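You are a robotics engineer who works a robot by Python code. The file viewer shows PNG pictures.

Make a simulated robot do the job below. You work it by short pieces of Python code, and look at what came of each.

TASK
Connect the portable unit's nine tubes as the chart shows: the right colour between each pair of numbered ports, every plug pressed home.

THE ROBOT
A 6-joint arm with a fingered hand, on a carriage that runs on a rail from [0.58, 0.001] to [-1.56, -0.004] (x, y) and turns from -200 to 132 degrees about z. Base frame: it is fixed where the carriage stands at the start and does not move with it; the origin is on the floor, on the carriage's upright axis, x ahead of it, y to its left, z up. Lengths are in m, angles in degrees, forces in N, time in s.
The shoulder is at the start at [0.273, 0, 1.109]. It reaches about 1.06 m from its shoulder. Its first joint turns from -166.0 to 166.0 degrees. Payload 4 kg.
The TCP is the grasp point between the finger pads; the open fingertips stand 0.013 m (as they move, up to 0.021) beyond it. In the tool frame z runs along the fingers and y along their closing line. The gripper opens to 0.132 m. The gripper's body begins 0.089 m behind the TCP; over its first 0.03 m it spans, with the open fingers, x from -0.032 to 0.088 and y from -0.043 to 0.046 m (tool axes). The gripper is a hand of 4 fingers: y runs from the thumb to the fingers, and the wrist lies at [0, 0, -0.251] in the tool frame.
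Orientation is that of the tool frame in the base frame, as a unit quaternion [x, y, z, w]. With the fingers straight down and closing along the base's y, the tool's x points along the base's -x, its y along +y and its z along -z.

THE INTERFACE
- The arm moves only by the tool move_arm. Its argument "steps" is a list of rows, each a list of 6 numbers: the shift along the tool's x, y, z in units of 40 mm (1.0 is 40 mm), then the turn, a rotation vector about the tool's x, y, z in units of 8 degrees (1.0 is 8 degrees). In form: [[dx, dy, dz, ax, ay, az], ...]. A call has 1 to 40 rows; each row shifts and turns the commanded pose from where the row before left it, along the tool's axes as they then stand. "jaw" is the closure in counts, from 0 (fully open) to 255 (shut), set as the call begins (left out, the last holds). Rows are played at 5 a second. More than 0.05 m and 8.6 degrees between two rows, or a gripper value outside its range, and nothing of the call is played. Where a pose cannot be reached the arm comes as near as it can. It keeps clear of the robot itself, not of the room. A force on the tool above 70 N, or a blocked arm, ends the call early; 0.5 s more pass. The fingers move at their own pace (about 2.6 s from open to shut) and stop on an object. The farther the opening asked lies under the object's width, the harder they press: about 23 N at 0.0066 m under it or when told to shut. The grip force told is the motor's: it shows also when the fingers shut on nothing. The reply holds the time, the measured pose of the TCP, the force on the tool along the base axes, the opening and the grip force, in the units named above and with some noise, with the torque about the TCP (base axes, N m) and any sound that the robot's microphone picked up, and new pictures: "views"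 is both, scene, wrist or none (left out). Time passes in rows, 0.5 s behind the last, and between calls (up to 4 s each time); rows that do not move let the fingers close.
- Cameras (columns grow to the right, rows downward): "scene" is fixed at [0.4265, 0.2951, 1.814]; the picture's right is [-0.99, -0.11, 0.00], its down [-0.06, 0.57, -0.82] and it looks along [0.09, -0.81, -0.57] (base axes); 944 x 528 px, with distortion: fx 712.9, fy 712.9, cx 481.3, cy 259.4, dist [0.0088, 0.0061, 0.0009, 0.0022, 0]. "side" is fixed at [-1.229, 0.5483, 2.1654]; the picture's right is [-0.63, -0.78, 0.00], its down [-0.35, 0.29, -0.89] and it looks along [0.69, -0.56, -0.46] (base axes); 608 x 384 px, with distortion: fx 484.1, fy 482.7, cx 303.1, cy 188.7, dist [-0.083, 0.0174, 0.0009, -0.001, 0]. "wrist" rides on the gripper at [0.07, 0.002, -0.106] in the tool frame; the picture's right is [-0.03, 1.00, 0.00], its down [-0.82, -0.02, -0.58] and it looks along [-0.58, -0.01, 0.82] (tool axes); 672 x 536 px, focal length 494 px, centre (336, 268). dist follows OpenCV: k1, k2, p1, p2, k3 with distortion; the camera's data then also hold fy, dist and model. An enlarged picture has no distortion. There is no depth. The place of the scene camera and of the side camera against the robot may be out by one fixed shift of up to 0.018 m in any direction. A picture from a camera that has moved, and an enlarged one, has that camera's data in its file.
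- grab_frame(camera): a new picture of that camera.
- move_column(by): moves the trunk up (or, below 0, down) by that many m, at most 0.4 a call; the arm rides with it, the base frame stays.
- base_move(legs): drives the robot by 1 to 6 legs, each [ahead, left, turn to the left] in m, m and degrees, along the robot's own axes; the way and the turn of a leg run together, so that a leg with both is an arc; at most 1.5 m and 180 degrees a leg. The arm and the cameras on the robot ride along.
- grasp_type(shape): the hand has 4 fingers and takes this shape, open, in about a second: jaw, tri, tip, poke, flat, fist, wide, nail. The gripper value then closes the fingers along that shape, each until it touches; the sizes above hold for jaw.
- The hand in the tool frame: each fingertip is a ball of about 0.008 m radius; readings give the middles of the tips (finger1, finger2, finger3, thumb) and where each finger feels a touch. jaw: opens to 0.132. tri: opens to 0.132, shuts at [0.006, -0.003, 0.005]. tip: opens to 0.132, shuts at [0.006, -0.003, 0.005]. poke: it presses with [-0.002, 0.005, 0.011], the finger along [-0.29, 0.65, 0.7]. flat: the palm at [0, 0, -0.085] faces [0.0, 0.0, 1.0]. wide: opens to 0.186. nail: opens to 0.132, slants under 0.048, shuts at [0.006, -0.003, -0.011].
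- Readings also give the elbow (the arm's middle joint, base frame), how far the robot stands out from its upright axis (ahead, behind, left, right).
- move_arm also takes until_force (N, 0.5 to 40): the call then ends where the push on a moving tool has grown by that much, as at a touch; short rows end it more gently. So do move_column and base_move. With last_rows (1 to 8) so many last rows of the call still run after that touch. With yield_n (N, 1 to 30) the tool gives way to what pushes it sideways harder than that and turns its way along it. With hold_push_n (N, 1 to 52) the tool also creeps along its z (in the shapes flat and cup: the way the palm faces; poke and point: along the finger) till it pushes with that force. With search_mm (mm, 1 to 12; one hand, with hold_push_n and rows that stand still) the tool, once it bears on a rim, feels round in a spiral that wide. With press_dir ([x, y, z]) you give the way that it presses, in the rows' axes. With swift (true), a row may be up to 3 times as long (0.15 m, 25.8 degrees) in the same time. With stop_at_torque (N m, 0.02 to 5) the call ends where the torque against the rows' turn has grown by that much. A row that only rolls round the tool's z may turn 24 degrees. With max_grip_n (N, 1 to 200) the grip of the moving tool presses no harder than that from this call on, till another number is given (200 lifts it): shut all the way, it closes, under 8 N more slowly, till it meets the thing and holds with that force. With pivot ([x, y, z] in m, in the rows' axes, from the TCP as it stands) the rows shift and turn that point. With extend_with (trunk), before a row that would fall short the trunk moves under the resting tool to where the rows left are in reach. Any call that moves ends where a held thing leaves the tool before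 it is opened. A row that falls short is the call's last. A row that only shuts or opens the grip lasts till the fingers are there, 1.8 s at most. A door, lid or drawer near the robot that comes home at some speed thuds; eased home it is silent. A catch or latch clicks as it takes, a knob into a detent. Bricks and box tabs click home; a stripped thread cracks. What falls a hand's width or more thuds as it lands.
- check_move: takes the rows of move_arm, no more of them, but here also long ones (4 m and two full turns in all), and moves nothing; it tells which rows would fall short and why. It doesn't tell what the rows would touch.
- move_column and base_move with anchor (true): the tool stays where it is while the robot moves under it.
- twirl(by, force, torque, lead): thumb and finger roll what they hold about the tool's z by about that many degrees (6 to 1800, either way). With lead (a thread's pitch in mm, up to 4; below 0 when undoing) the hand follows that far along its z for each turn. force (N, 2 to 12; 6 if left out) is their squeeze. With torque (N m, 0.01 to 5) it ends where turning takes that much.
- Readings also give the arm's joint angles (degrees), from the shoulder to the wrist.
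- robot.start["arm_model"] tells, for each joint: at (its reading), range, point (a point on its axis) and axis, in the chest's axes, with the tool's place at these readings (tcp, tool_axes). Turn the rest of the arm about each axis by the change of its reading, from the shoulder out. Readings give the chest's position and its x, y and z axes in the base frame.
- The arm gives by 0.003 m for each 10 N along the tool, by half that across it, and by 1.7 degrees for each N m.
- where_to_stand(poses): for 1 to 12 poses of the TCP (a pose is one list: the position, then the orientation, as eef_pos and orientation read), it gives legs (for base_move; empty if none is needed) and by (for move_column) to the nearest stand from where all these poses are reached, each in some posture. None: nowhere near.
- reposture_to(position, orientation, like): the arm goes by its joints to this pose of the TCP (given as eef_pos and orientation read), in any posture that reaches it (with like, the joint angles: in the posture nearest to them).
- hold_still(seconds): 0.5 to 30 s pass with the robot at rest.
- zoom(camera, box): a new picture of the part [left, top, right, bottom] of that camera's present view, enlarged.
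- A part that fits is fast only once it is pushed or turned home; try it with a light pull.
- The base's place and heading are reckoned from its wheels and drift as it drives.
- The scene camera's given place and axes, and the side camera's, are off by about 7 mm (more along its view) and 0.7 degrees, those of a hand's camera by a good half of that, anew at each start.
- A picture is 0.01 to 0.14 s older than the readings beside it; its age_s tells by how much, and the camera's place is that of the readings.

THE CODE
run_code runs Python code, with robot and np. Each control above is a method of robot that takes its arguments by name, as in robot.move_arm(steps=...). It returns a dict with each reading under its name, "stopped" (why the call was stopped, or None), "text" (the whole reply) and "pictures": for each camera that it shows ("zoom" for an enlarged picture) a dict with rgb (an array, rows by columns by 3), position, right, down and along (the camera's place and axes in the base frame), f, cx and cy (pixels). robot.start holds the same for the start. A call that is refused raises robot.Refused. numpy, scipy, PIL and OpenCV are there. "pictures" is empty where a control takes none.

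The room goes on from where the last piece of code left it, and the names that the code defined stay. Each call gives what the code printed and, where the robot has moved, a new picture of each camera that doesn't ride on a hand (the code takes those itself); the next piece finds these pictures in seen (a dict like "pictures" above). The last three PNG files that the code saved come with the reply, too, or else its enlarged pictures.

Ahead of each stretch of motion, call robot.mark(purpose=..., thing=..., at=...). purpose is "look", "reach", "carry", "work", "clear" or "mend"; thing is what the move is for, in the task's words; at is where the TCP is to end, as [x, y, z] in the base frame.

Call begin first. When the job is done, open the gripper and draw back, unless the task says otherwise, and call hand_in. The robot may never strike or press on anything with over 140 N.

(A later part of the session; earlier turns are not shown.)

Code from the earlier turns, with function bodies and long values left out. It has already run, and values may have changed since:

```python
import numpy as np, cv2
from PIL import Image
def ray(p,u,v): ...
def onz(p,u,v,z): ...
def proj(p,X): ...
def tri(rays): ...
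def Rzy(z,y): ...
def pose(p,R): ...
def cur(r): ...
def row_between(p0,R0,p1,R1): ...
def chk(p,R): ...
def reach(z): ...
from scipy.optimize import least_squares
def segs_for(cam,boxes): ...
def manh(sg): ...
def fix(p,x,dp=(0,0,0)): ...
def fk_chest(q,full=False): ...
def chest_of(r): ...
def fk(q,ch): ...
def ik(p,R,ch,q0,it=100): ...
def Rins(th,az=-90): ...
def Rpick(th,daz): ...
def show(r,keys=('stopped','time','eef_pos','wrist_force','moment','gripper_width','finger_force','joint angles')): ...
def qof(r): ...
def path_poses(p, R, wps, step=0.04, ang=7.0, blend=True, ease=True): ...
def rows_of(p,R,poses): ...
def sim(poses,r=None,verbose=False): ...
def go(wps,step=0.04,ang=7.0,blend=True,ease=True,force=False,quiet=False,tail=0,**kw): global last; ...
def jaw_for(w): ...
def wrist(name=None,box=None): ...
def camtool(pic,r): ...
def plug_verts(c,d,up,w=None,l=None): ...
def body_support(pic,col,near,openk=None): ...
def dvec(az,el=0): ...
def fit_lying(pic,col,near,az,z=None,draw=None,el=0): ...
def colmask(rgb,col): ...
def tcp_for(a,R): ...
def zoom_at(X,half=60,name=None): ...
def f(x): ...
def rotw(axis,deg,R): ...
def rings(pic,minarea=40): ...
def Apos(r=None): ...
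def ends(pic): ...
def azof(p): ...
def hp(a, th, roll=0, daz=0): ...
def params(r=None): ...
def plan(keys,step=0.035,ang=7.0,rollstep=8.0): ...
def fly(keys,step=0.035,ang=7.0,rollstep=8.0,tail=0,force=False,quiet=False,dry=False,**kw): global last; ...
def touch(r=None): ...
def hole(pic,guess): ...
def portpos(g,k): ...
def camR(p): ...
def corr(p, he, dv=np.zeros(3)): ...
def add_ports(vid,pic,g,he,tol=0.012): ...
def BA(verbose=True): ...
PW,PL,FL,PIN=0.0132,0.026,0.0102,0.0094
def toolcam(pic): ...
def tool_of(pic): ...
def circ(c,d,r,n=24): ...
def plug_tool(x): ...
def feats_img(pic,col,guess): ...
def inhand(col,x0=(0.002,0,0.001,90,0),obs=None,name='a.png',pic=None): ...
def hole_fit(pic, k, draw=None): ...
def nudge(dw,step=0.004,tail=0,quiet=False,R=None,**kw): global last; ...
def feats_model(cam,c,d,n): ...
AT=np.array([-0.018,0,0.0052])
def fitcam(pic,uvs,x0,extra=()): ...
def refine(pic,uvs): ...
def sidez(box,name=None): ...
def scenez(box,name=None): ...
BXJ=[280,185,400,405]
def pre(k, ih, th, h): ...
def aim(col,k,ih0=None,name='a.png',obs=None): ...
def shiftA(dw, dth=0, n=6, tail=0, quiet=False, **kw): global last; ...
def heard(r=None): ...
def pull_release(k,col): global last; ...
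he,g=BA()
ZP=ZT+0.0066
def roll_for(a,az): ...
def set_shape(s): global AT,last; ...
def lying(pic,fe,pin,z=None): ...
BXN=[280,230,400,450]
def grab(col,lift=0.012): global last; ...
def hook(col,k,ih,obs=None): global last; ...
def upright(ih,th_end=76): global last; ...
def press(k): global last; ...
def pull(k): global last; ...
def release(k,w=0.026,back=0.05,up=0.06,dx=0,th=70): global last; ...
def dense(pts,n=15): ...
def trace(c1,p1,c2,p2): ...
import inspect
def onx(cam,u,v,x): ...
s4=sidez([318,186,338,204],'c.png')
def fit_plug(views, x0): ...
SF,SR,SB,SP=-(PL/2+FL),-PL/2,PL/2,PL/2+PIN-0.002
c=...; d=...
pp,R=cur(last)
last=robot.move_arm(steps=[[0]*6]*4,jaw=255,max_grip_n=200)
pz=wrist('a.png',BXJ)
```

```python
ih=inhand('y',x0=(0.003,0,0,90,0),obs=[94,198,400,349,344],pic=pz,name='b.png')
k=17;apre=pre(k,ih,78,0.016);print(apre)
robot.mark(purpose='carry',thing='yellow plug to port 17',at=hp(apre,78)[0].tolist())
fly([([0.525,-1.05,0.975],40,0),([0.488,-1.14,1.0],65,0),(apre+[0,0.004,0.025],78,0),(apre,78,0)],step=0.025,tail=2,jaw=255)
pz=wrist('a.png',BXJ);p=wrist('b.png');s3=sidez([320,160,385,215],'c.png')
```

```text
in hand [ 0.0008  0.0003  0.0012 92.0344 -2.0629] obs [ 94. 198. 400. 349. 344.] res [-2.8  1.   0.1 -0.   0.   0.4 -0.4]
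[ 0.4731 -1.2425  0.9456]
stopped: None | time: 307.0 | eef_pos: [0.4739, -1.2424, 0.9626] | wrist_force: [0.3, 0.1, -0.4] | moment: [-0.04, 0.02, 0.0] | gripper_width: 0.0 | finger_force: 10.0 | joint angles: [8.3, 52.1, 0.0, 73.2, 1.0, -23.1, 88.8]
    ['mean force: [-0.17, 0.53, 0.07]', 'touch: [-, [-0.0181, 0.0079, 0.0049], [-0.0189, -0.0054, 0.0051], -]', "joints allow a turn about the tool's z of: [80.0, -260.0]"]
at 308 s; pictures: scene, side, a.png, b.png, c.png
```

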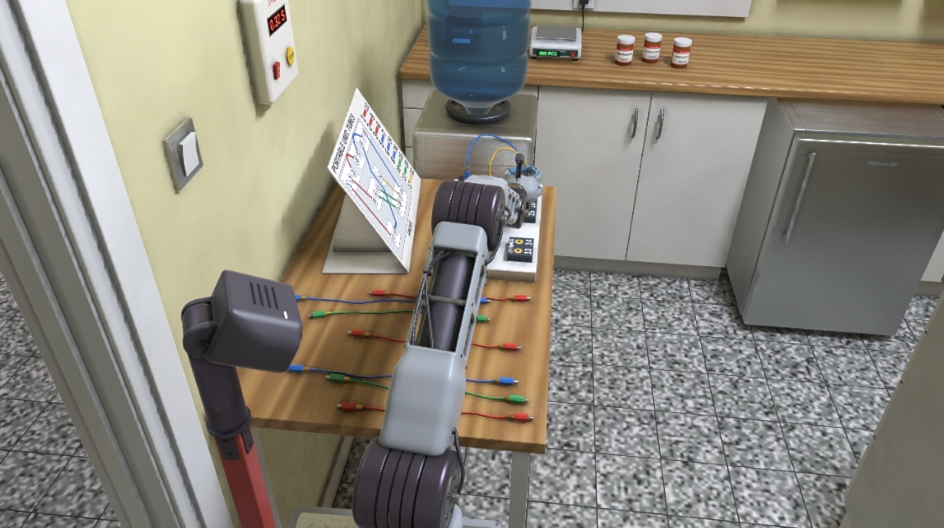

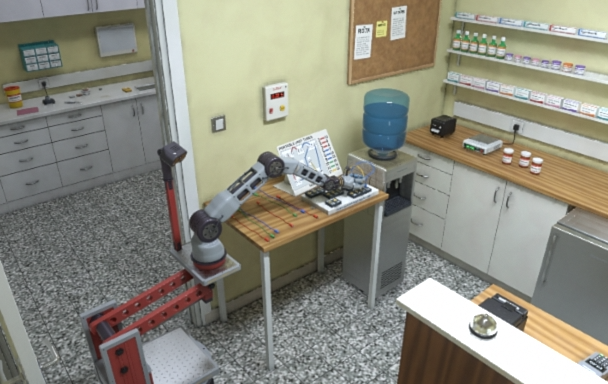

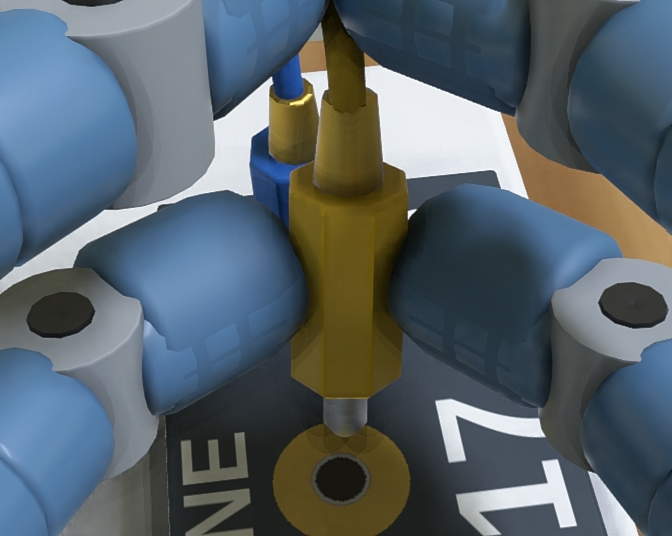

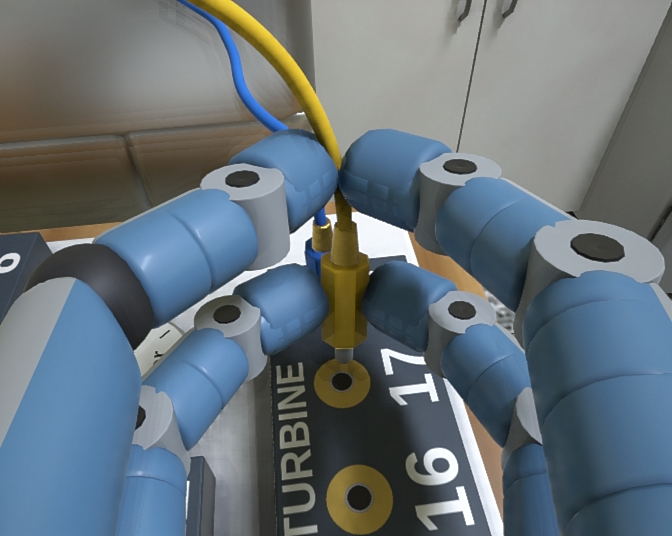

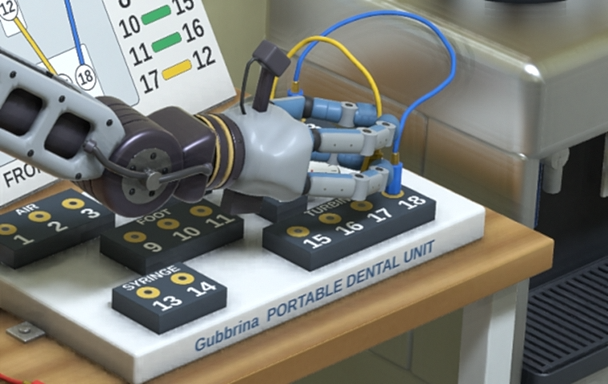

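```python
obs=[89,195,398,349,346]
ih=aim('y',17,ih,obs=obs)
ih=hook('y',17,ih,obs=obs)
pz=wrist('b.png',BXJ)
```

```text
in hand [ 0.0005  0.0005  0.0011 92.3795 -1.6428] obs [ 89. 195. 398. 349. 346.] res [-2.1  0.9  0.1 -0.   0.   0.4 -0.3]
hole [ 0.4742 -1.2394  0.9068] r 0.00913 69 grid [ 0.4742 -1.2381  0.9068] | tip [ 0.4736 -1.2385  0.9222] dir [ 0.0544  0.2452 -0.9679] | hole-tip [ 0.0005 -0.0009 -0.0155] | pose [ 0.4732 -1.2418  0.9634]
in hand [ 0.0005  0.0005  0.0011 92.3795 -1.6428] obs [ 89. 195. 398. 349. 346.] res [-2.1  0.9  0.1 -0.   0.   0.4 -0.3]
hole [ 0.4745 -1.2394  0.9068] r 0.00914 58 grid [ 0.4742 -1.2381  0.9068] | tip [ 0.4744 -1.2396  0.9111] dir [ 0.0528  0.2434 -0.9685] | hole-tip [ 0.      0.0003 -0.0043] | pose [ 0.4741 -1.2428  0.9523]
stopped: stopped in row 6: the force on the tool changed by as much as was asked; the commanded pose now lies on the row's line, as far along as the tool got | time: 310.1 | eef_pos: [0.474, -1.2425, 0.948] | wrist_force: [-0.2, 1.1, 1.3] | moment: [0.0, -0.01, -0.03] | gripper_width: 0.0 | finger_force: 14.4 | joint angles: [8.2, 53.4, 0.0, 73.1, 1.1, -24.4, 88.8]
    ['touch: [-, [-0.0173, 0.0077, 0.0047], [-0.0194, -0.0042, 0.0053], -]', "joints allow a turn about the tool's z of: [80.0, -260.0]", "stopped in row 6: the force on the tool changed by as much as was asked; the commanded pose now lies on the row's line, as far along as the tool got"]
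in hand [ 0.0005  0.0005  0.0011 92.3795 -1.6428] obs [ 89. 195. 398. 349. 346.] res [-2.1  0.9  0.1 -0.   0.   0.4 -0.3]
hole [ 0.4754 -1.2396  0.9068] r 0.00915 54 grid [ 0.4742 -1.2381  0.9068] | tip [ 0.4754 -1.2396  0.907 ] dir [ 0.0548  0.2466 -0.9676] | hole-tip [ 0.     -0.     -0.0002] | pose [ 0.475  -1.2429  0.9482]
at 310 s; pictures: scene, side, a.png, b.png
```

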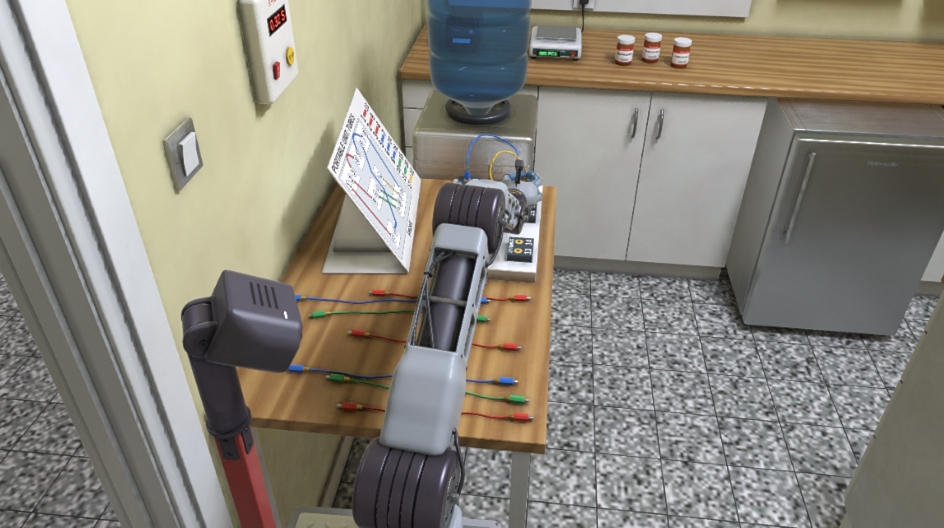

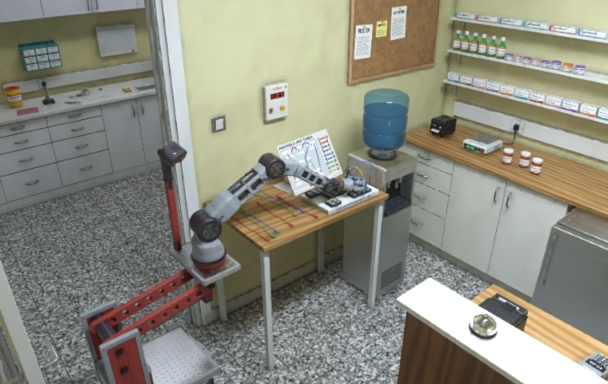

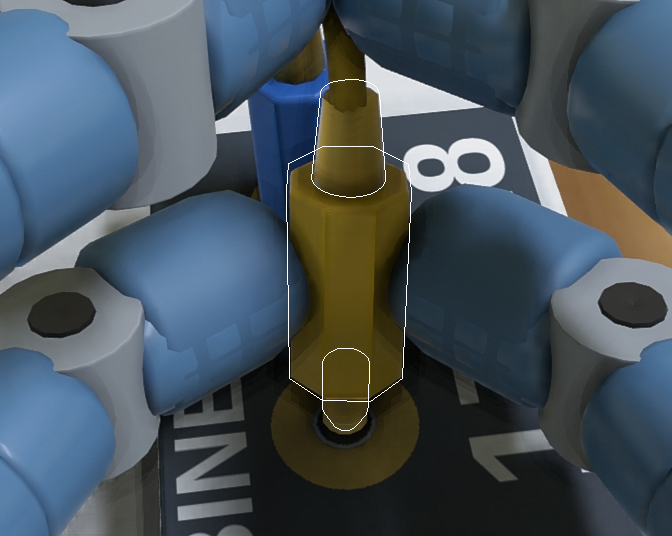

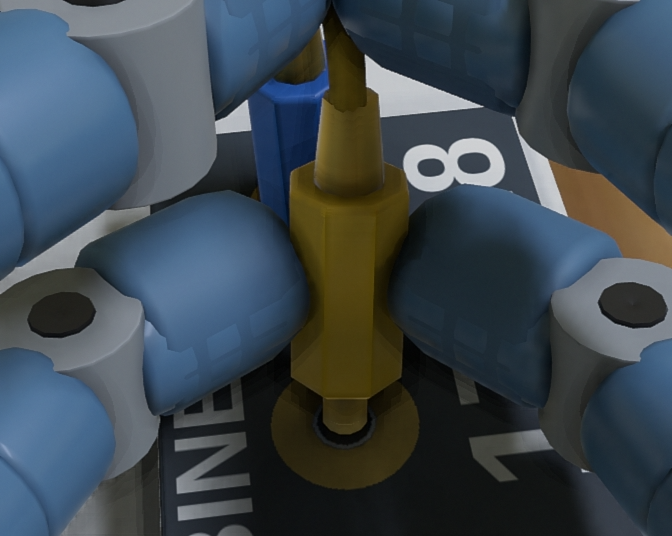

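```python
pz2=wrist('a.png',[300,210,390,380])
def corner_fit(pic,obs,x0):
    # obs: dict name->(u,v). r/f rear/front ring; n near flat, s side-near, b side-far; L/R
    cam=toolcam(pic)
    def model(x):
        c,d,n=plug_tool(x[:5]);up=-n;up=up-d*(up@d);up/=np.linalg.norm(up);s=np.cross(d,up)
        if s[1]<0: s=-s
        rr=(PW-0.0002)/2/np.cos(np.pi/8);out={}
        for rn,l in (('r',-PL/2+0.0002),('f',PL/2-0.0002)):
            for an,a in (('n',22.5),('s',67.5),('b',112.5)):
                for sn,sg in (('L',-1),('R',1)):
                    t=np.radians(sg*a+x[5]);out[rn+an+sn]=proj(cam,c+d*l+rr*(np.cos(t)*up+np.sin(t)*s))[0]
        out['fe']=proj(cam,c-d*(PL/2+FL))[0]
        q=c+d*(PL/2+PIN-0.0028);uv=proj(cam,q)[0];out['pin']=uv+[0,cam['f']*0.0028/np.linalg.norm(q-cam['position'])]
        return out
    f=lambda x:np.r_[np.concatenate([(model(x)[k]-np.array(v))/2 for k,v in obs.items()]),(x[2]-0.0008)/0.0015]
    s=least_squares(f,np.r_[x0,0],x_scale=[1e-3]*3+[1]*3,loss='soft_l1');c,d,n=plug_tool(s.x[:5])
    print('in hand',s.x.round(4),'res',s.fun.round(1))
    return dict(x=s.x[:5],tip=c+d*(PL/2+PIN),d=d,pic=pic)
ih2=corner_fit(pz,dict(rbL=(291,172),rbR=(408,171),rnL=(322,213),rnR=(375,213),fnL=(325,398),fnR=(370,398),fsL=(292,378),fsR=(402,378),pin=(346,435),fe=(349,98)),ih['x'])
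pp,R=tool_of(pz);print(pp+R@ih2['tip'],R@ih2['d'],ih['hole'])
```

```text
in hand [ 0.0027  0.0006  0.0037 93.9989 -1.3658 -0.4009] res [-0.1 -1.  -0.8 -0.2  0.7  0.1 -0.3  0.2 -0.4  0.7  0.1  0.9  0.4  0.2 -0.2  0.5  0.3 -2.7  0.2 -0.2  1.9]
[ 0.4751 -1.2408  0.9044] [ 0.0534  0.2742 -0.9602] [ 0.4754 -1.2396  0.9068]
at 310 s; pictures: a.png
```

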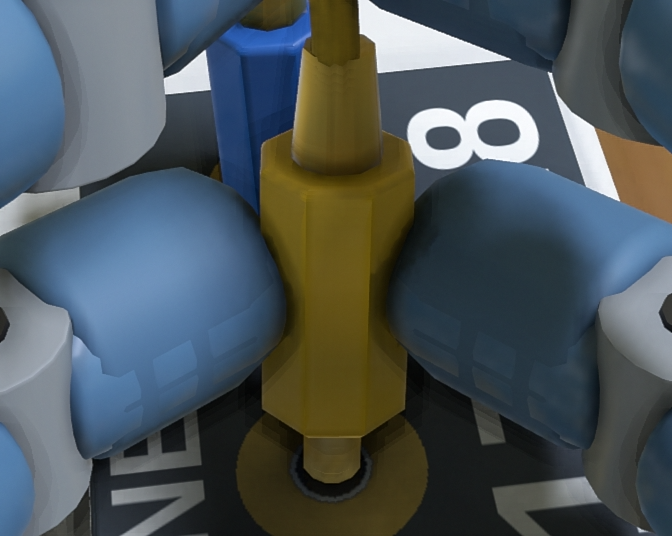

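```python
ih2.update(dw=R@ih2['d'])
upright(ih2)
pz=wrist('a.png',BXJ)
```

```text
stopped: None | time: 313.1 | eef_pos: [0.4762, -1.2372, 0.9471] | wrist_force: [-1.0, 0.7, 3.4] | moment: [-0.03, 0.03, -0.01] | gripper_width: 0.0064 | finger_force: 0.1 | joint angles: [8.2, 52.3, 0.0, 74.2, 1.0, -22.7, 89.2]
    ['mean force: [-1.06, 0.23, 2.59]', 'touch: [-, [-0.019, 0.0061, 0.0057], [-0.0181, -0.007, 0.0059], -]', "joints allow a turn about the tool's z of: [80.0, -260.0]"]
[[0.018, 0.0112, 0.005], [-0.0177, 0.0119, 0.0052], [-0.0181, -0.0133, 0.0059], [0.0177, -0.0101, 0.0061]]
at 313 s; pictures: scene, side, a.png
```

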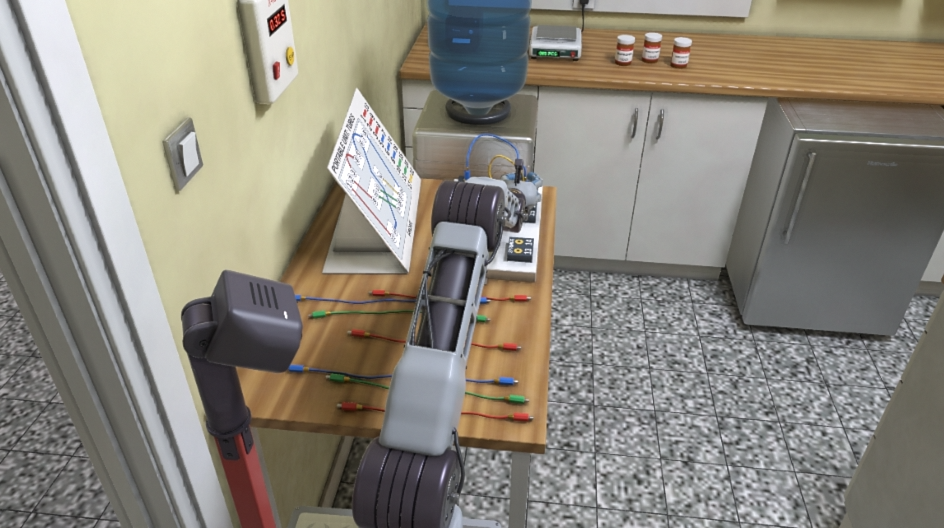

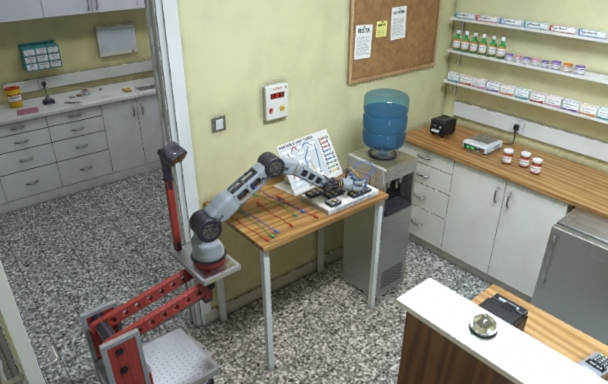

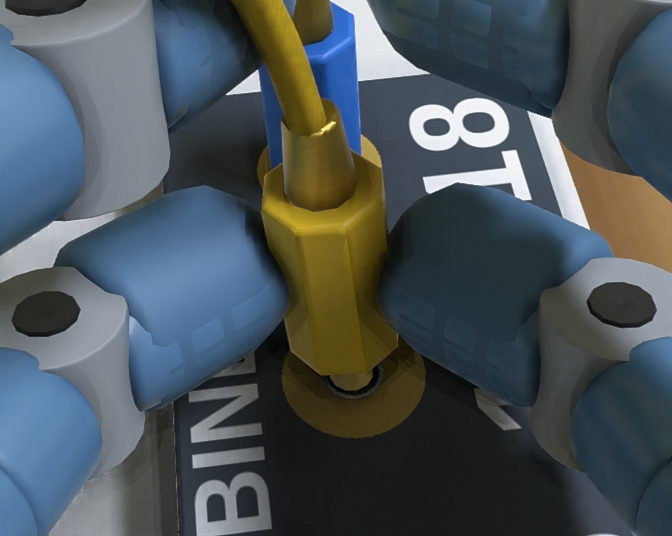

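```python
ih2=corner_fit(pz,dict(rbL=(262,190),rbR=(381,167),rnL=(302,238),rnR=(349,233),fnL=(318,375),fnR=(365,373),fsL=(288,352),fsR=(398,345),fe=(310,117)),[0.0027,-0.001,0.003,78,8])
pp,R=tool_of(pz);c,rad,n=hole_fit(wrist(None,[265,215,415,465]),17);print(pp+R@ih2['tip'],R@ih2['d'],c,n)
```

```text
in hand [ 0.001  -0.0013  0.0027 77.1235  3.6282  1.4673] res [-0.4 -7.1  0.  -0.5 -2.4 -0.1  0.2  0.3  1.2  0.8  0.3  0.1  0.1  0.2 -1.2 -0.3  1.   1.1  1.2]
[ 0.476  -1.2394  0.9059] [-0.0607  0.0224 -0.9979] [ 0.4753 -1.2388  0.9068] 48
at 313 s; pictures: 612_zoom.png
```

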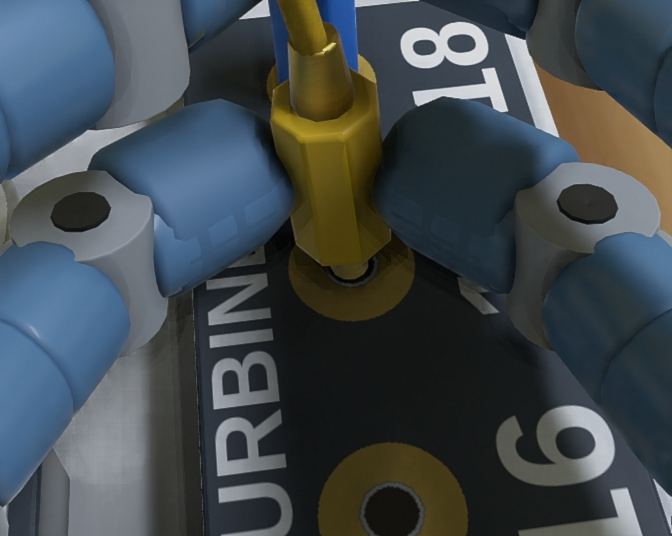

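```python
robot.mark(purpose='work',thing='yellow plug into port 17',at=(np.array(last['eef_pos'])-[0,0,0.009]).tolist())
ok=press(17)
```

```text
stopped: None | time: 317.4 | eef_pos: [0.4759, -1.237, 0.939] | wrist_force: [-0.9, 2.3, 12.4] | moment: [0.05, 0.03, -0.03] | gripper_width: 0.0001 | finger_force: 23.3 | joint angles: [8.2, 53.1, 0.0, 74.3, 1.0, -23.9, 89.1]
    ['mean force: [0.27, 3.1, 11.72]', 'touch: [-, [-0.0189, 0.0081, 0.0053], [-0.018, -0.0049, 0.0052], -]', "joints allow a turn about the tool's z of: [80.0, -260.0]", 'heard: snap']
went 0.0079 snap True
at 317 s; pictures: scene, side, a.png
```

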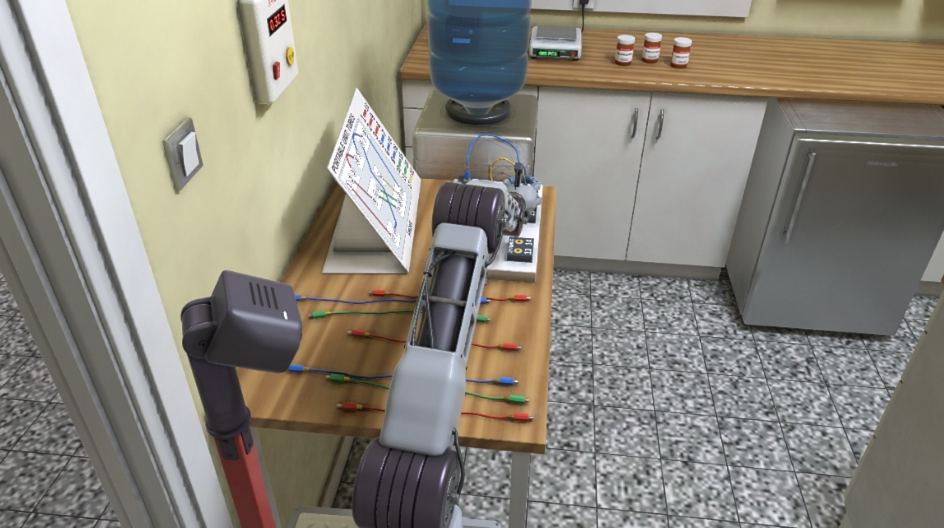

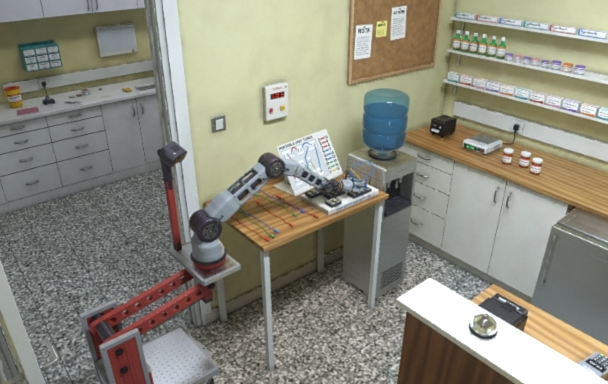

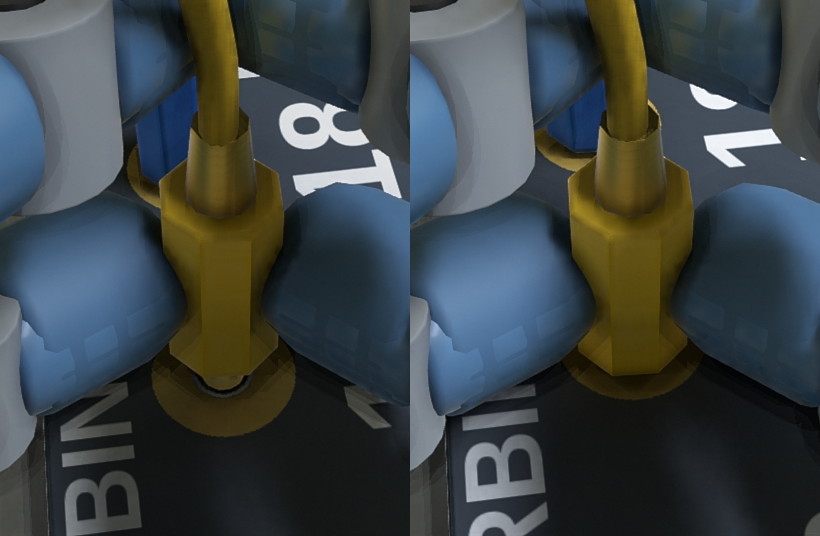

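```python
ok=pull(17)
if ok:
    release(17,w=0.04,back=0.11,up=0.085,dx=0,th=62)
    s3=sidez([300,160,385,220],'c.png');sc=scenez([280,270,560,440],'b.png');p=wrist('a.png')
```

```text
pull -5.29 [0.4763, -1.2373, 0.9398] []
stopped: None | time: 322.1 | eef_pos: [0.4875, -1.1331, 1.0265] | wrist_force: [0.2, 0.6, -0.3] | moment: [-0.01, 0.01, 0.01] | gripper_width: 0.0395 | finger_force: 0.2 | joint angles: [8.4, 32.5, 0.0, 89.4, -2.7, -4.0, 92.6]
    ["joints allow a turn about the tool's z of: [90.0, -280.0]"]
at 322 s; pictures: scene, side, c.png, b.png, a.png
```

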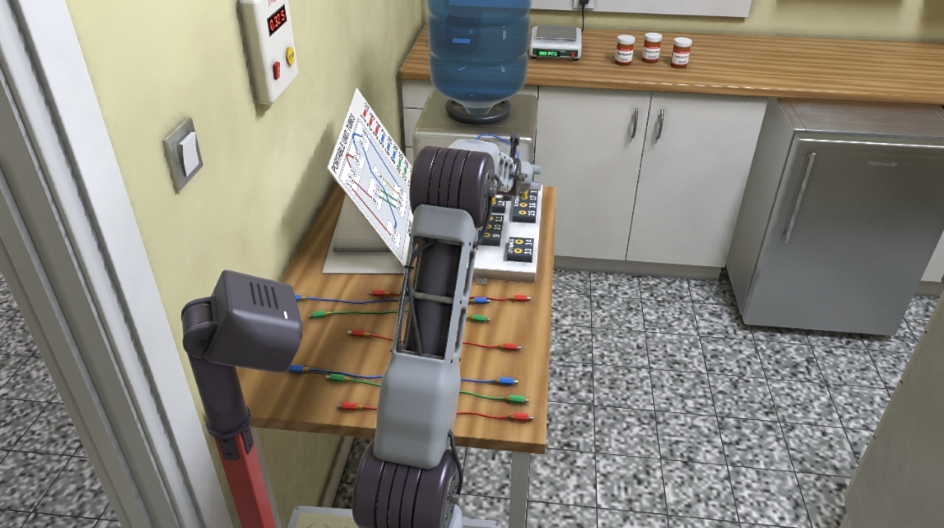

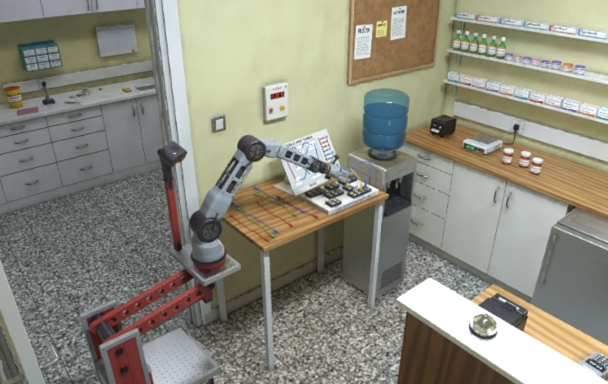

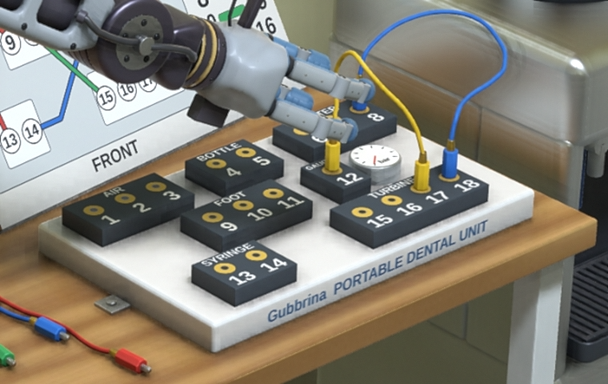

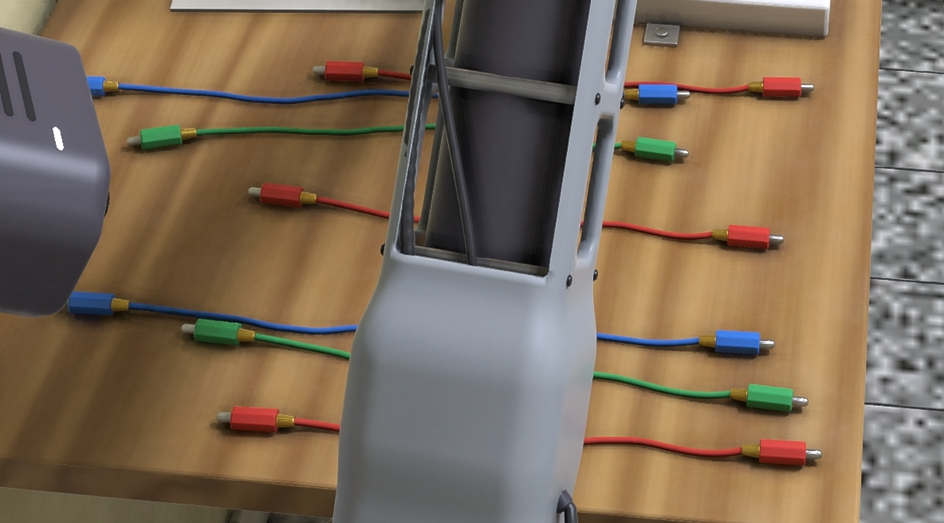

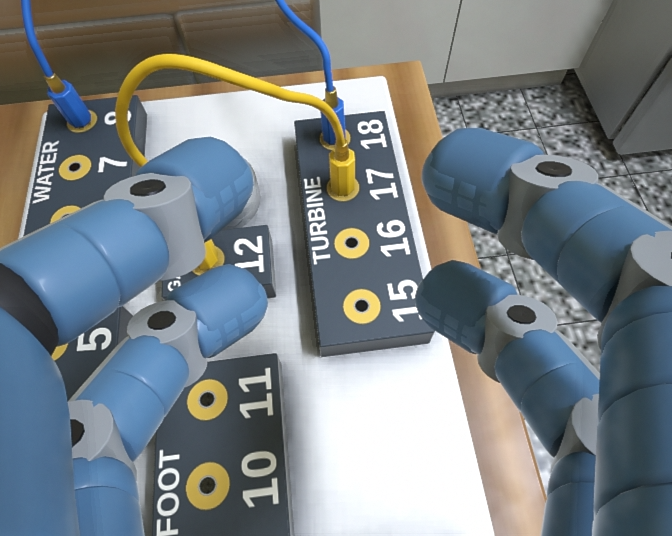

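```python
a=onz(sc,622,147,ZP);b=onz(sc,686,154,ZP);print(a,b)
C=np.array([0.538,-0.809,ZP]);az=176
rl=roll_for(C,az);print(rl)
Apre=C+[0.006,0,0.055]
robot.mark(purpose='reach',thing='green tube, first plug',at=(Apre+[0.018,0,-0.0105]).tolist())
set_shape('nail')
keys=[([0.51,-0.99,1.02],32,-35),(Apre+[0,-0.02,0.03],4,rl+5),(Apre,0,rl)]
fly(keys,dry=True)
fly(keys,step=0.04,rollstep=8,tail=2,jaw=jaw_for(0.016))
p=wrist('a.png');pz=zoom_at(C,50,'b.png')
```

```text
[ 0.5595 -0.8093  0.8663] [ 0.5167 -0.8073  0.8663]
-89.05804332796427
17 []
[[  8.  32.  89. -20.  -1. 108.]
 [  8.  28.  89.   0.  12.  77.]
 [  7.  26.  90.   0.  24.  67.]
 [  7.  23.  90.   0.  34.  56.]
 [  6.  21.  92.   0.  42.  43.]
 [  5.  19.  96.   0.  47.  30.]
 [  4.  18. 101.   0.  50.  17.]
 [  4.  17. 106.   0.  53.   6.]
 [  4.  19. 109.   0.  52.   1.]] [  4.  19. 109.   0.  52.   1.]
stopped: None | time: 326.8 | eef_pos: [0.5615, -0.8093, 0.9114] | wrist_force: [0.8, 0.9, -0.5] | moment: [-0.01, 0.0, 0.0] | gripper_width: 0.0157 | finger_force: 0.0 | joint angles: [4.1, 18.7, 0.0, 108.7, 0.1, 52.7, 0.8]
    ['mean force: [-0.2, 0.25, 0.34]', "joints allow a turn about the tool's z of: [170.0, -170.0]"]
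at 327 s; pictures: scene, side, a.png, b.png
```

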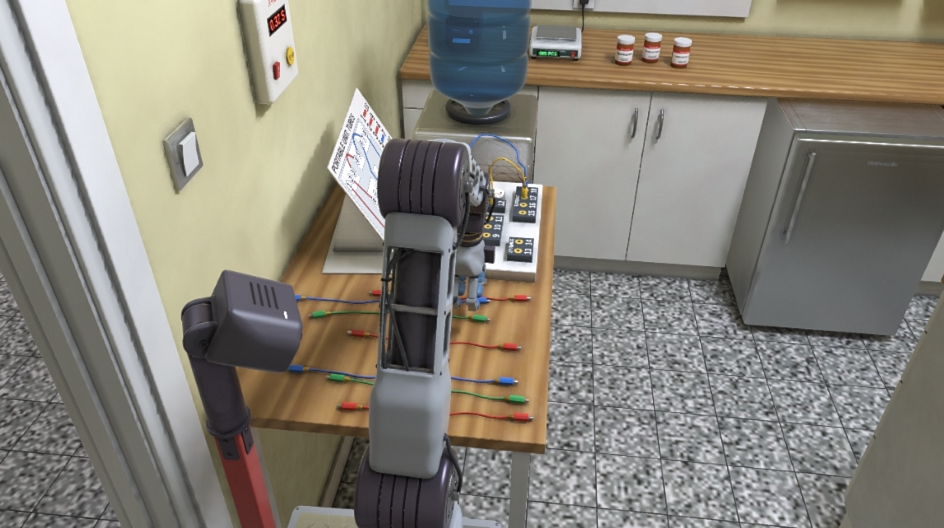

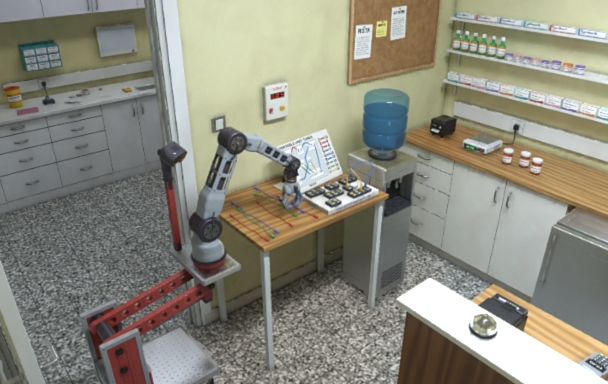

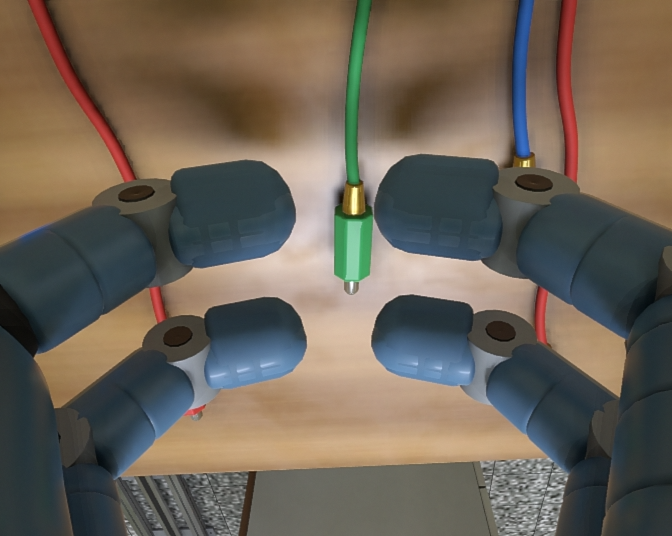

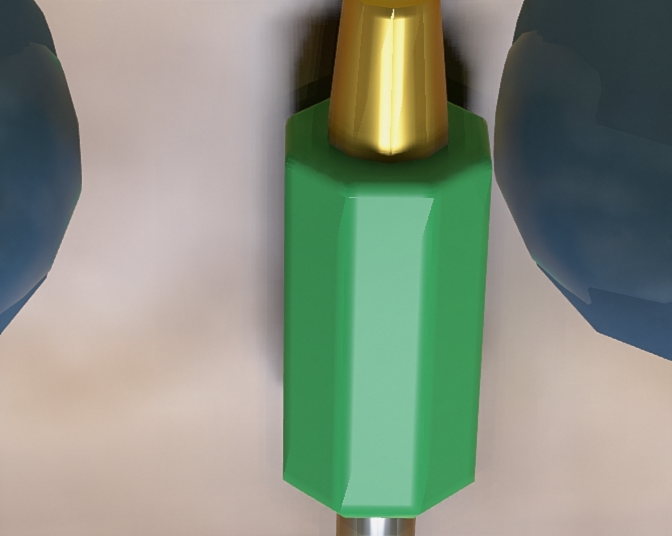

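```python
C,az=lying(p,(354,184),(351,288))
def descend(C,az,back=0.0045,slide=0.0):
    global last
    d=np.array([np.cos(np.radians(az)),np.sin(np.radians(az)),0]);R=Rpick(90,az);A=C-d*(back+slide);A[2]=0.8835
    robot.mark(purpose='reach',thing='plug of the tube',at=tcp_for([A[0],A[1],0.868],R).tolist())
    go([(tcp_for(A,R),R)],step=0.015,tail=1,quiet=True)
    e=A-Apos();print('err',e.round(4))
    nudge([e[0]*0.6,e[1]*0.6,-0.022],step=0.004,until_force=4,tail=0)
    print(Apos())
descend(C,az)
pz=wrist('a.png',BXN)
```

```text
plug [ 0.5356 -0.8105  0.8663] az 174.9 len 0.0424 (0.043)
err [-0.0007  0.0006 -0.0004]
stopped: stopped in row 6: the force on the tool changed by as much as was asked; the commanded pose now lies on the row's line, as far along as the tool got | time: 329.8 | eef_pos: [0.5592, -0.8132, 0.8569] | wrist_force: [-0.7, -0.8, -0.2] | moment: [0.01, -0.02, 0.0] | gripper_width: 0.0158 | finger_force: 0.2 | joint angles: [4.2, 23.5, 0.0, 111.3, -0.5, 45.4, 3.0]
    ['touch: [[0.0179, 0.0166, -0.0026], -, -, [0.0211, -0.0132, -0.0026]]', "joints allow a turn about the tool's z of: [170.0, -170.0]", "stopped in row 6: the force on the tool changed by as much as was asked; the commanded pose now lies on the row's line, as far along as the tool got"]
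[ 0.5414 -0.8116  0.8675]
at 330 s; pictures: scene, side, a.png
```

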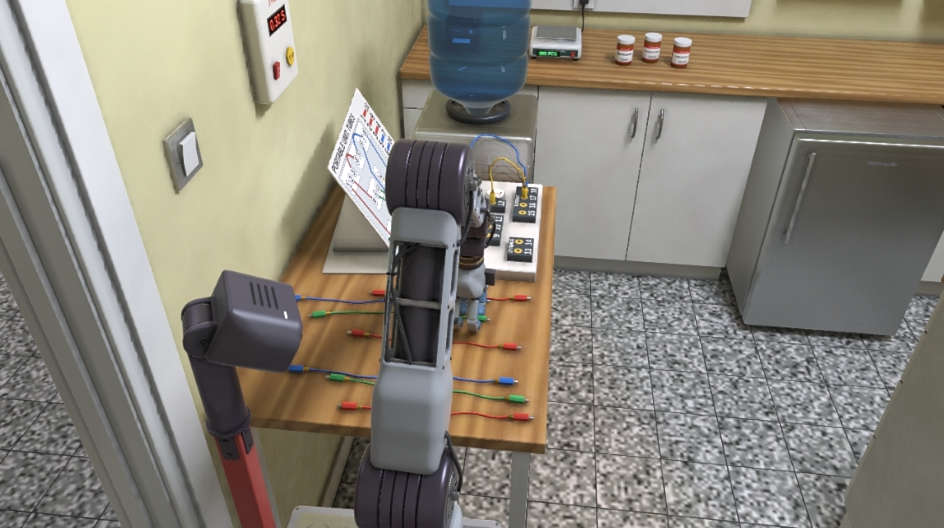

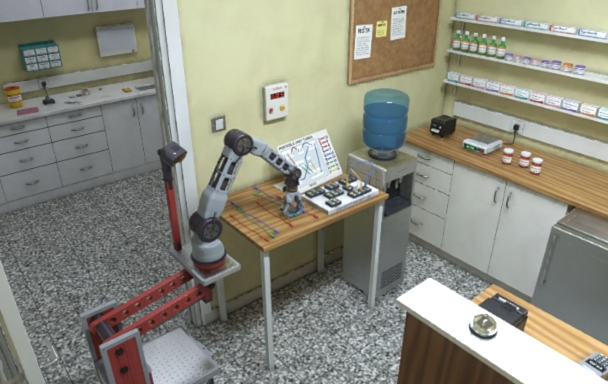

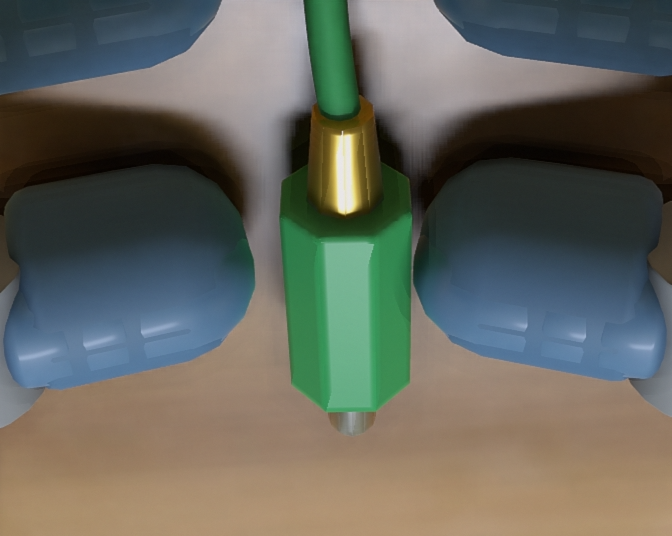

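```python
robot.mark(purpose='carry',thing='green tube',at=(np.array(last['eef_pos'])+[0,0,0.012]).tolist())
grab('g')
ih=inhand('g',x0=(0.005,0,0.001,90,0))
```

```text
stopped: None | time: 331.5 | eef_pos: [0.5593, -0.8135, 0.8568] | wrist_force: [0.0, 0.6, 3.0] | moment: [0.0, -0.04, -0.01] | gripper_width: 0.0026 | finger_force: 22.8 | joint angles: [4.2, 23.5, 0.0, 111.3, -0.4, 45.4, 2.9]
    ['mean force: [-0.29, 0.15, 3.7]', 'touch: [[0.0186, 0.0046, -0.0032], [-0.0177, 0.0064, -0.0118], [-0.0171, -0.0072, -0.0118], [0.0186, -0.0071, -0.0032]]', "joints allow a turn about the tool's z of: [170.0, -170.0]"]
stopped: None | time: 332.4 | eef_pos: [0.5586, -0.8116, 0.8696] | wrist_force: [-0.4, 0.3, 0.0] | moment: [0.03, -0.01, 0.02] | gripper_width: 0.0022 | finger_force: 23.0 | joint angles: [4.2, 22.5, 0.0, 110.7, -0.5, 46.9, 3.0]
    ['mean force: [-0.2, 0.01, 0.1]', 'touch: [-, [-0.0176, 0.0055, -0.0123], [-0.0181, -0.0065, -0.0124], -]', "joints allow a turn about the tool's z of: [170.0, -170.0]"]
[[0.0174, 0.0046, -0.0114], [-0.0186, 0.0111, -0.0117], [-0.0182, -0.0122, -0.0123], [0.0184, -0.0086, -0.0112]] [ 0.5408 -0.81    0.8802]
in hand [-0.0537 -0.0021  0.0025 46.211  -2.0273] obs [ 51.5    223.5    292.5    342.5091 331.5   ] res [ 0.1 -0.2  0.3 -0.   0.   2.1 -0.4]
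at 332 s; pictures: scene, side, a.png
```

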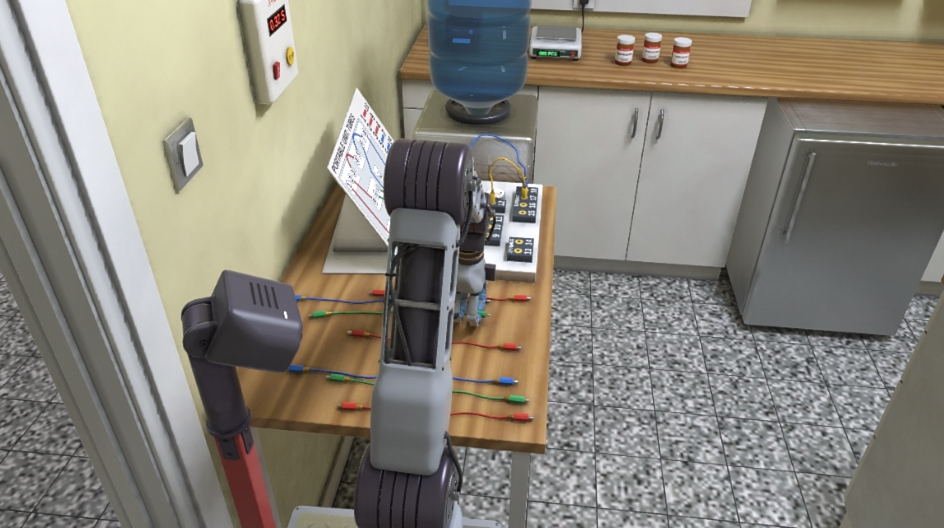

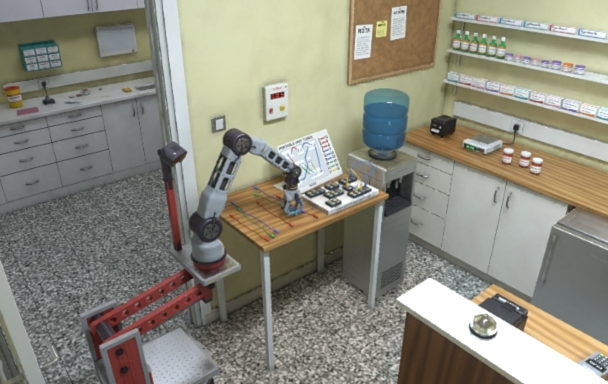

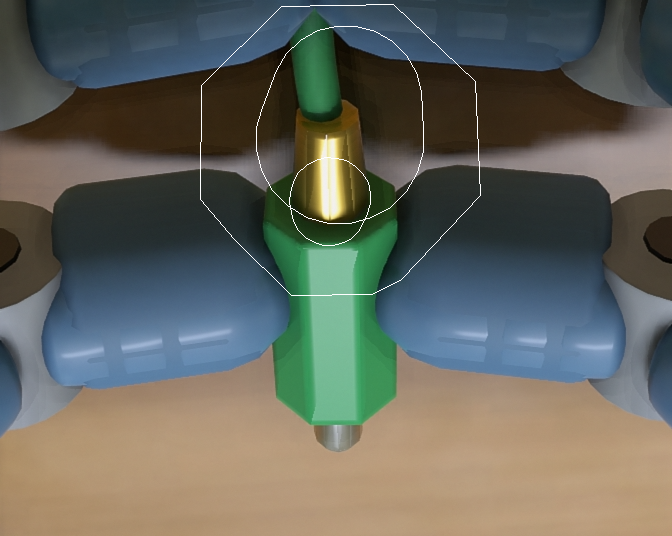

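```python
def colmask(rgb,col):
    f=cv2.GaussianBlur(rgb,(0,0),0.9).astype(float)+2;r,g_,b=f[...,0],f[...,1],f[...,2]
    if col=='g': return (g_>1.2*r)&(g_>1.06*b)
    if col=='r': return (r>1.55*g_)&(r>1.45*b)&(g_<1.32*b+6)&(r>35)
    if col=='b': return (b>1.42*g_)&(b>1.9*r)&(b>35)
    return (g_>0.66*r)&(b<0.42*g_)&(r>60)
def sd_poly(H,P):
    H=H.reshape(-1,2).astype(float);a=H;b=np.roll(H,-1,0);e=b-a;L=np.linalg.norm(e,axis=1);ok=L>1e-6;a,e,L=a[ok],e[ok],L[ok]
    n=np.stack([e[:,1],-e[:,0]],1)/L[:,None]
    if ((a-H.mean(0))*n).sum()<0: n=-n
    return ((P[:,None,:]-a[None])*n[None]).sum(2).max(1)
def inhand(col,x0=(0.004,0,0.001,90,0),obs=None,name='a.png',pic=None):
    pic=pic or wrist(None,BXJ if AT[2]>0 else BXN);cam=toolcam(pic)
    m=colmask(pic['rgb'],col).astype(np.uint8);m=cv2.morphologyEx(m,cv2.MORPH_CLOSE,np.ones((5,5),np.uint8));m=cv2.morphologyEx(m,cv2.MORPH_OPEN,np.ones((3,3),np.uint8))
    n,lab,stt,cen=cv2.connectedComponentsWithStats(m);uA,vA=proj(cam,AT)[0]
    sub=lab[int(vA)-40:int(vA)+60,int(uA)-40:int(uA)+40];i=np.bincount(sub[sub>0]).argmax()
    cs,_=cv2.findContours((lab==i).astype(np.uint8),cv2.RETR_EXTERNAL,cv2.CHAIN_APPROX_NONE);P=max(cs,key=len).reshape(-1,2).astype(float)
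    P=P[(P[:,1]<vA-62)|(P[:,1]>vA+52)];P=P[np.abs(P[:,0]-uA)<95][::2]
    def hulls(x):
        c,d,n=plug_tool(x[:5]);up=-n;s=np.cross(d,up);t=np.radians(x[5]);up=up*np.cos(t)+s*np.sin(t)
        hb=proj(cam,plug_verts(c,d,up,PW-0.0003,PL-0.0004));hf=proj(cam,np.r_[circ(c-d*(PL/2+FL),d,0.003),circ(c-d*PL/2,d,0.004)])
        return [h[cv2.convexHull(h.astype(np.float32),returnPoints=False).ravel()] for h in (hb,hf)]
    def f(x):
        hb,hf=hulls(x);r=np.maximum(sd_poly(hb,P),-sd_poly(hf,P))+0.4
        return np.r_[r/1.2,[(x[2]-0.0012)/0.002]*4,[x[5]/10]*2]
    best=None
    for dx,dt in ((0,0),(-0.002,-8),(0.002,8)):
        x=np.r_[x0,0].astype(float);x[0]+=dx;x[3]+=dt
        for fs in (6,1):
            s=least_squares(f,x,x_scale=[1e-3]*3+[1]*3,loss='cauchy',f_scale=fs,diff_step=None);x=s.x
        if best is None or s.cost<best.cost: best=s
    s=best;c,d,n=plug_tool(s.x[:5]);im=pic['rgb'].copy()
    for h in hulls(s.x)+[cv2.convexHull(proj(cam,np.r_[circ(c+d*PL/2,d,0.0028),circ(c+d*(PL/2+PIN-0.0025),d,0.0028),circ(c+d*(PL/2+PIN),d,0.0015)]).astype(np.float32))]:
        cv2.polylines(im,[h.round().astype(np.int32)],True,(255,255,255),1)
    for q in P.astype(int): im[q[1],q[0]]=(255,0,255)
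    if name: Image.fromarray(im).save(name)
    print('in hand',s.x.round(4),'inliers',round(float((np.abs(s.fun[:len(P)])<1.5).mean()),2))
    return dict(x=s.x[:5],tip=c+d*(PL/2+PIN),d=d,pic=pic)
ih=inhand('g',x0=(0.005,0,0.001,90,0))
```

```text
in hand [ 0.0052 -0.0013  0.0004 88.0502  0.077  -0.0661] inliers 0.81
at 332 s; pictures: a.png
```

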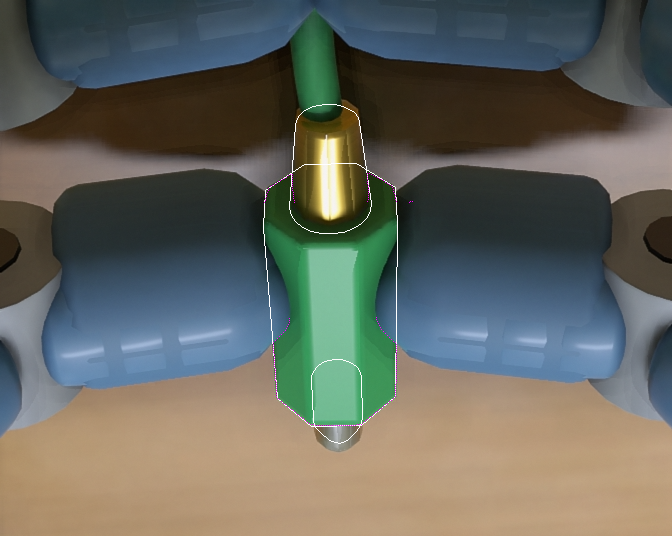

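```python
src=inspect.getsource(inhand).replace("P=P[(P[:,1]<vA-62)|(P[:,1]>vA+52)]","uc=np.median(P[:,0]);P=P[(P[:,1]<vA-62)|(P[:,1]>vA+52)|(np.abs(P[:,0]-uc)<30)]")
exec(src);ih=inhand('g',x0=(0.005,0,0.001,90,0))
keys=[([0.545,-0.81,0.96],12,-89),([0.55,-0.83,1.12],55,-90),([0.51,-0.91,1.22],90,-90),([0.484,-0.975,1.215],90,-90)]
fly(keys,dry=True)
```

```text
in hand [ 0.0073 -0.0013  0.0034 92.5767  0.0469  0.7275] inliers 0.65
19 []
[[  4.  20. 112.  -1.  46.   3.]
 [  4.  11. 115.  -0.  43.   1.]
 [  4.   3. 118.   0.  36.   1.]
 [  3.  -3. 122.   0.  26.   0.]
 [  3.  -8. 126.   0.  14.   0.]
 [  3. -11. 129.   0.   1.  -0.]
 [  5.  -9. 130.  -0. -18.   0.]
 [  6.  -4. 128.  -0. -33.   0.]
 [  8.   2. 121.  -0. -34.   0.]
 [  9.   7. 116.  -0. -33.   0.]] [  9.   7. 116.  -0. -33.   0.]
at 332 s; pictures: a.png
```

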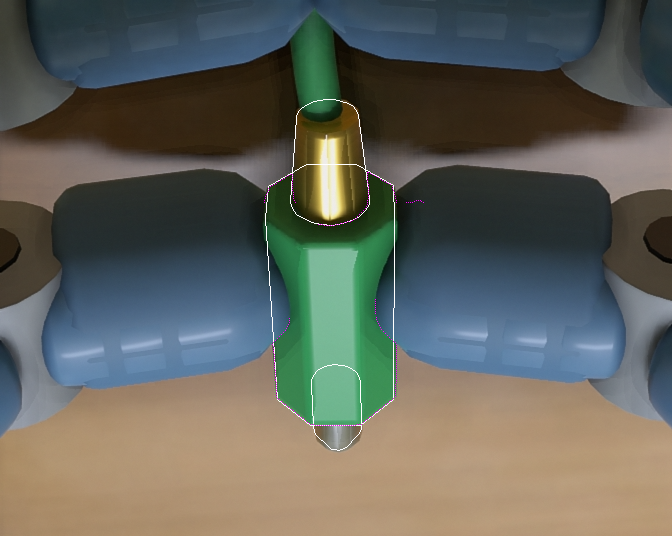

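```python
src=src.replace("[(x[2]-0.0012)/0.002]*4","[(x[2]-0.0012)/0.0012]*12").replace("PL-0.0004","PL-0.0008").replace("circ(c-d*PL/2,d,0.004)","circ(c-d*(PL/2+0.0002),d,0.0038)")
exec(src);ih=inhand('g',x0=(0.005,0,0.001,90,0),name='b.png')
robot.mark(purpose='carry',thing='green tube to port 16',at=hp(*keys[-1])[0].tolist())
fly(keys,step=0.032,tail=4,jaw=255)
s3=sidez([270,110,390,230],'c.png');sc=scenez([400,60,640,330],'a.png')
```

```text
in hand [ 0.0056 -0.0013  0.0012 90.5731  0.1022  0.1795] inliers 0.84
stopped: None | time: 337.1 | eef_pos: [0.4984, -0.9869, 1.2141] | wrist_force: [-0.3, 0.0, -0.1] | moment: [0.03, 0.0, 0.02] | gripper_width: 0.0016 | finger_force: 22.9 | joint angles: [8.7, 7.1, 0.0, 116.5, 0.1, -34.0, 0.2]
    ['mean force: [-0.06, -0.26, -0.35]', 'touch: [-, [-0.0175, 0.0063, -0.0122], [-0.0177, -0.0065, -0.012], -]', "joints allow a turn about the tool's z of: [170.0, -170.0]"]
at 338 s; pictures: scene, side, b.png, c.png, a.png
```

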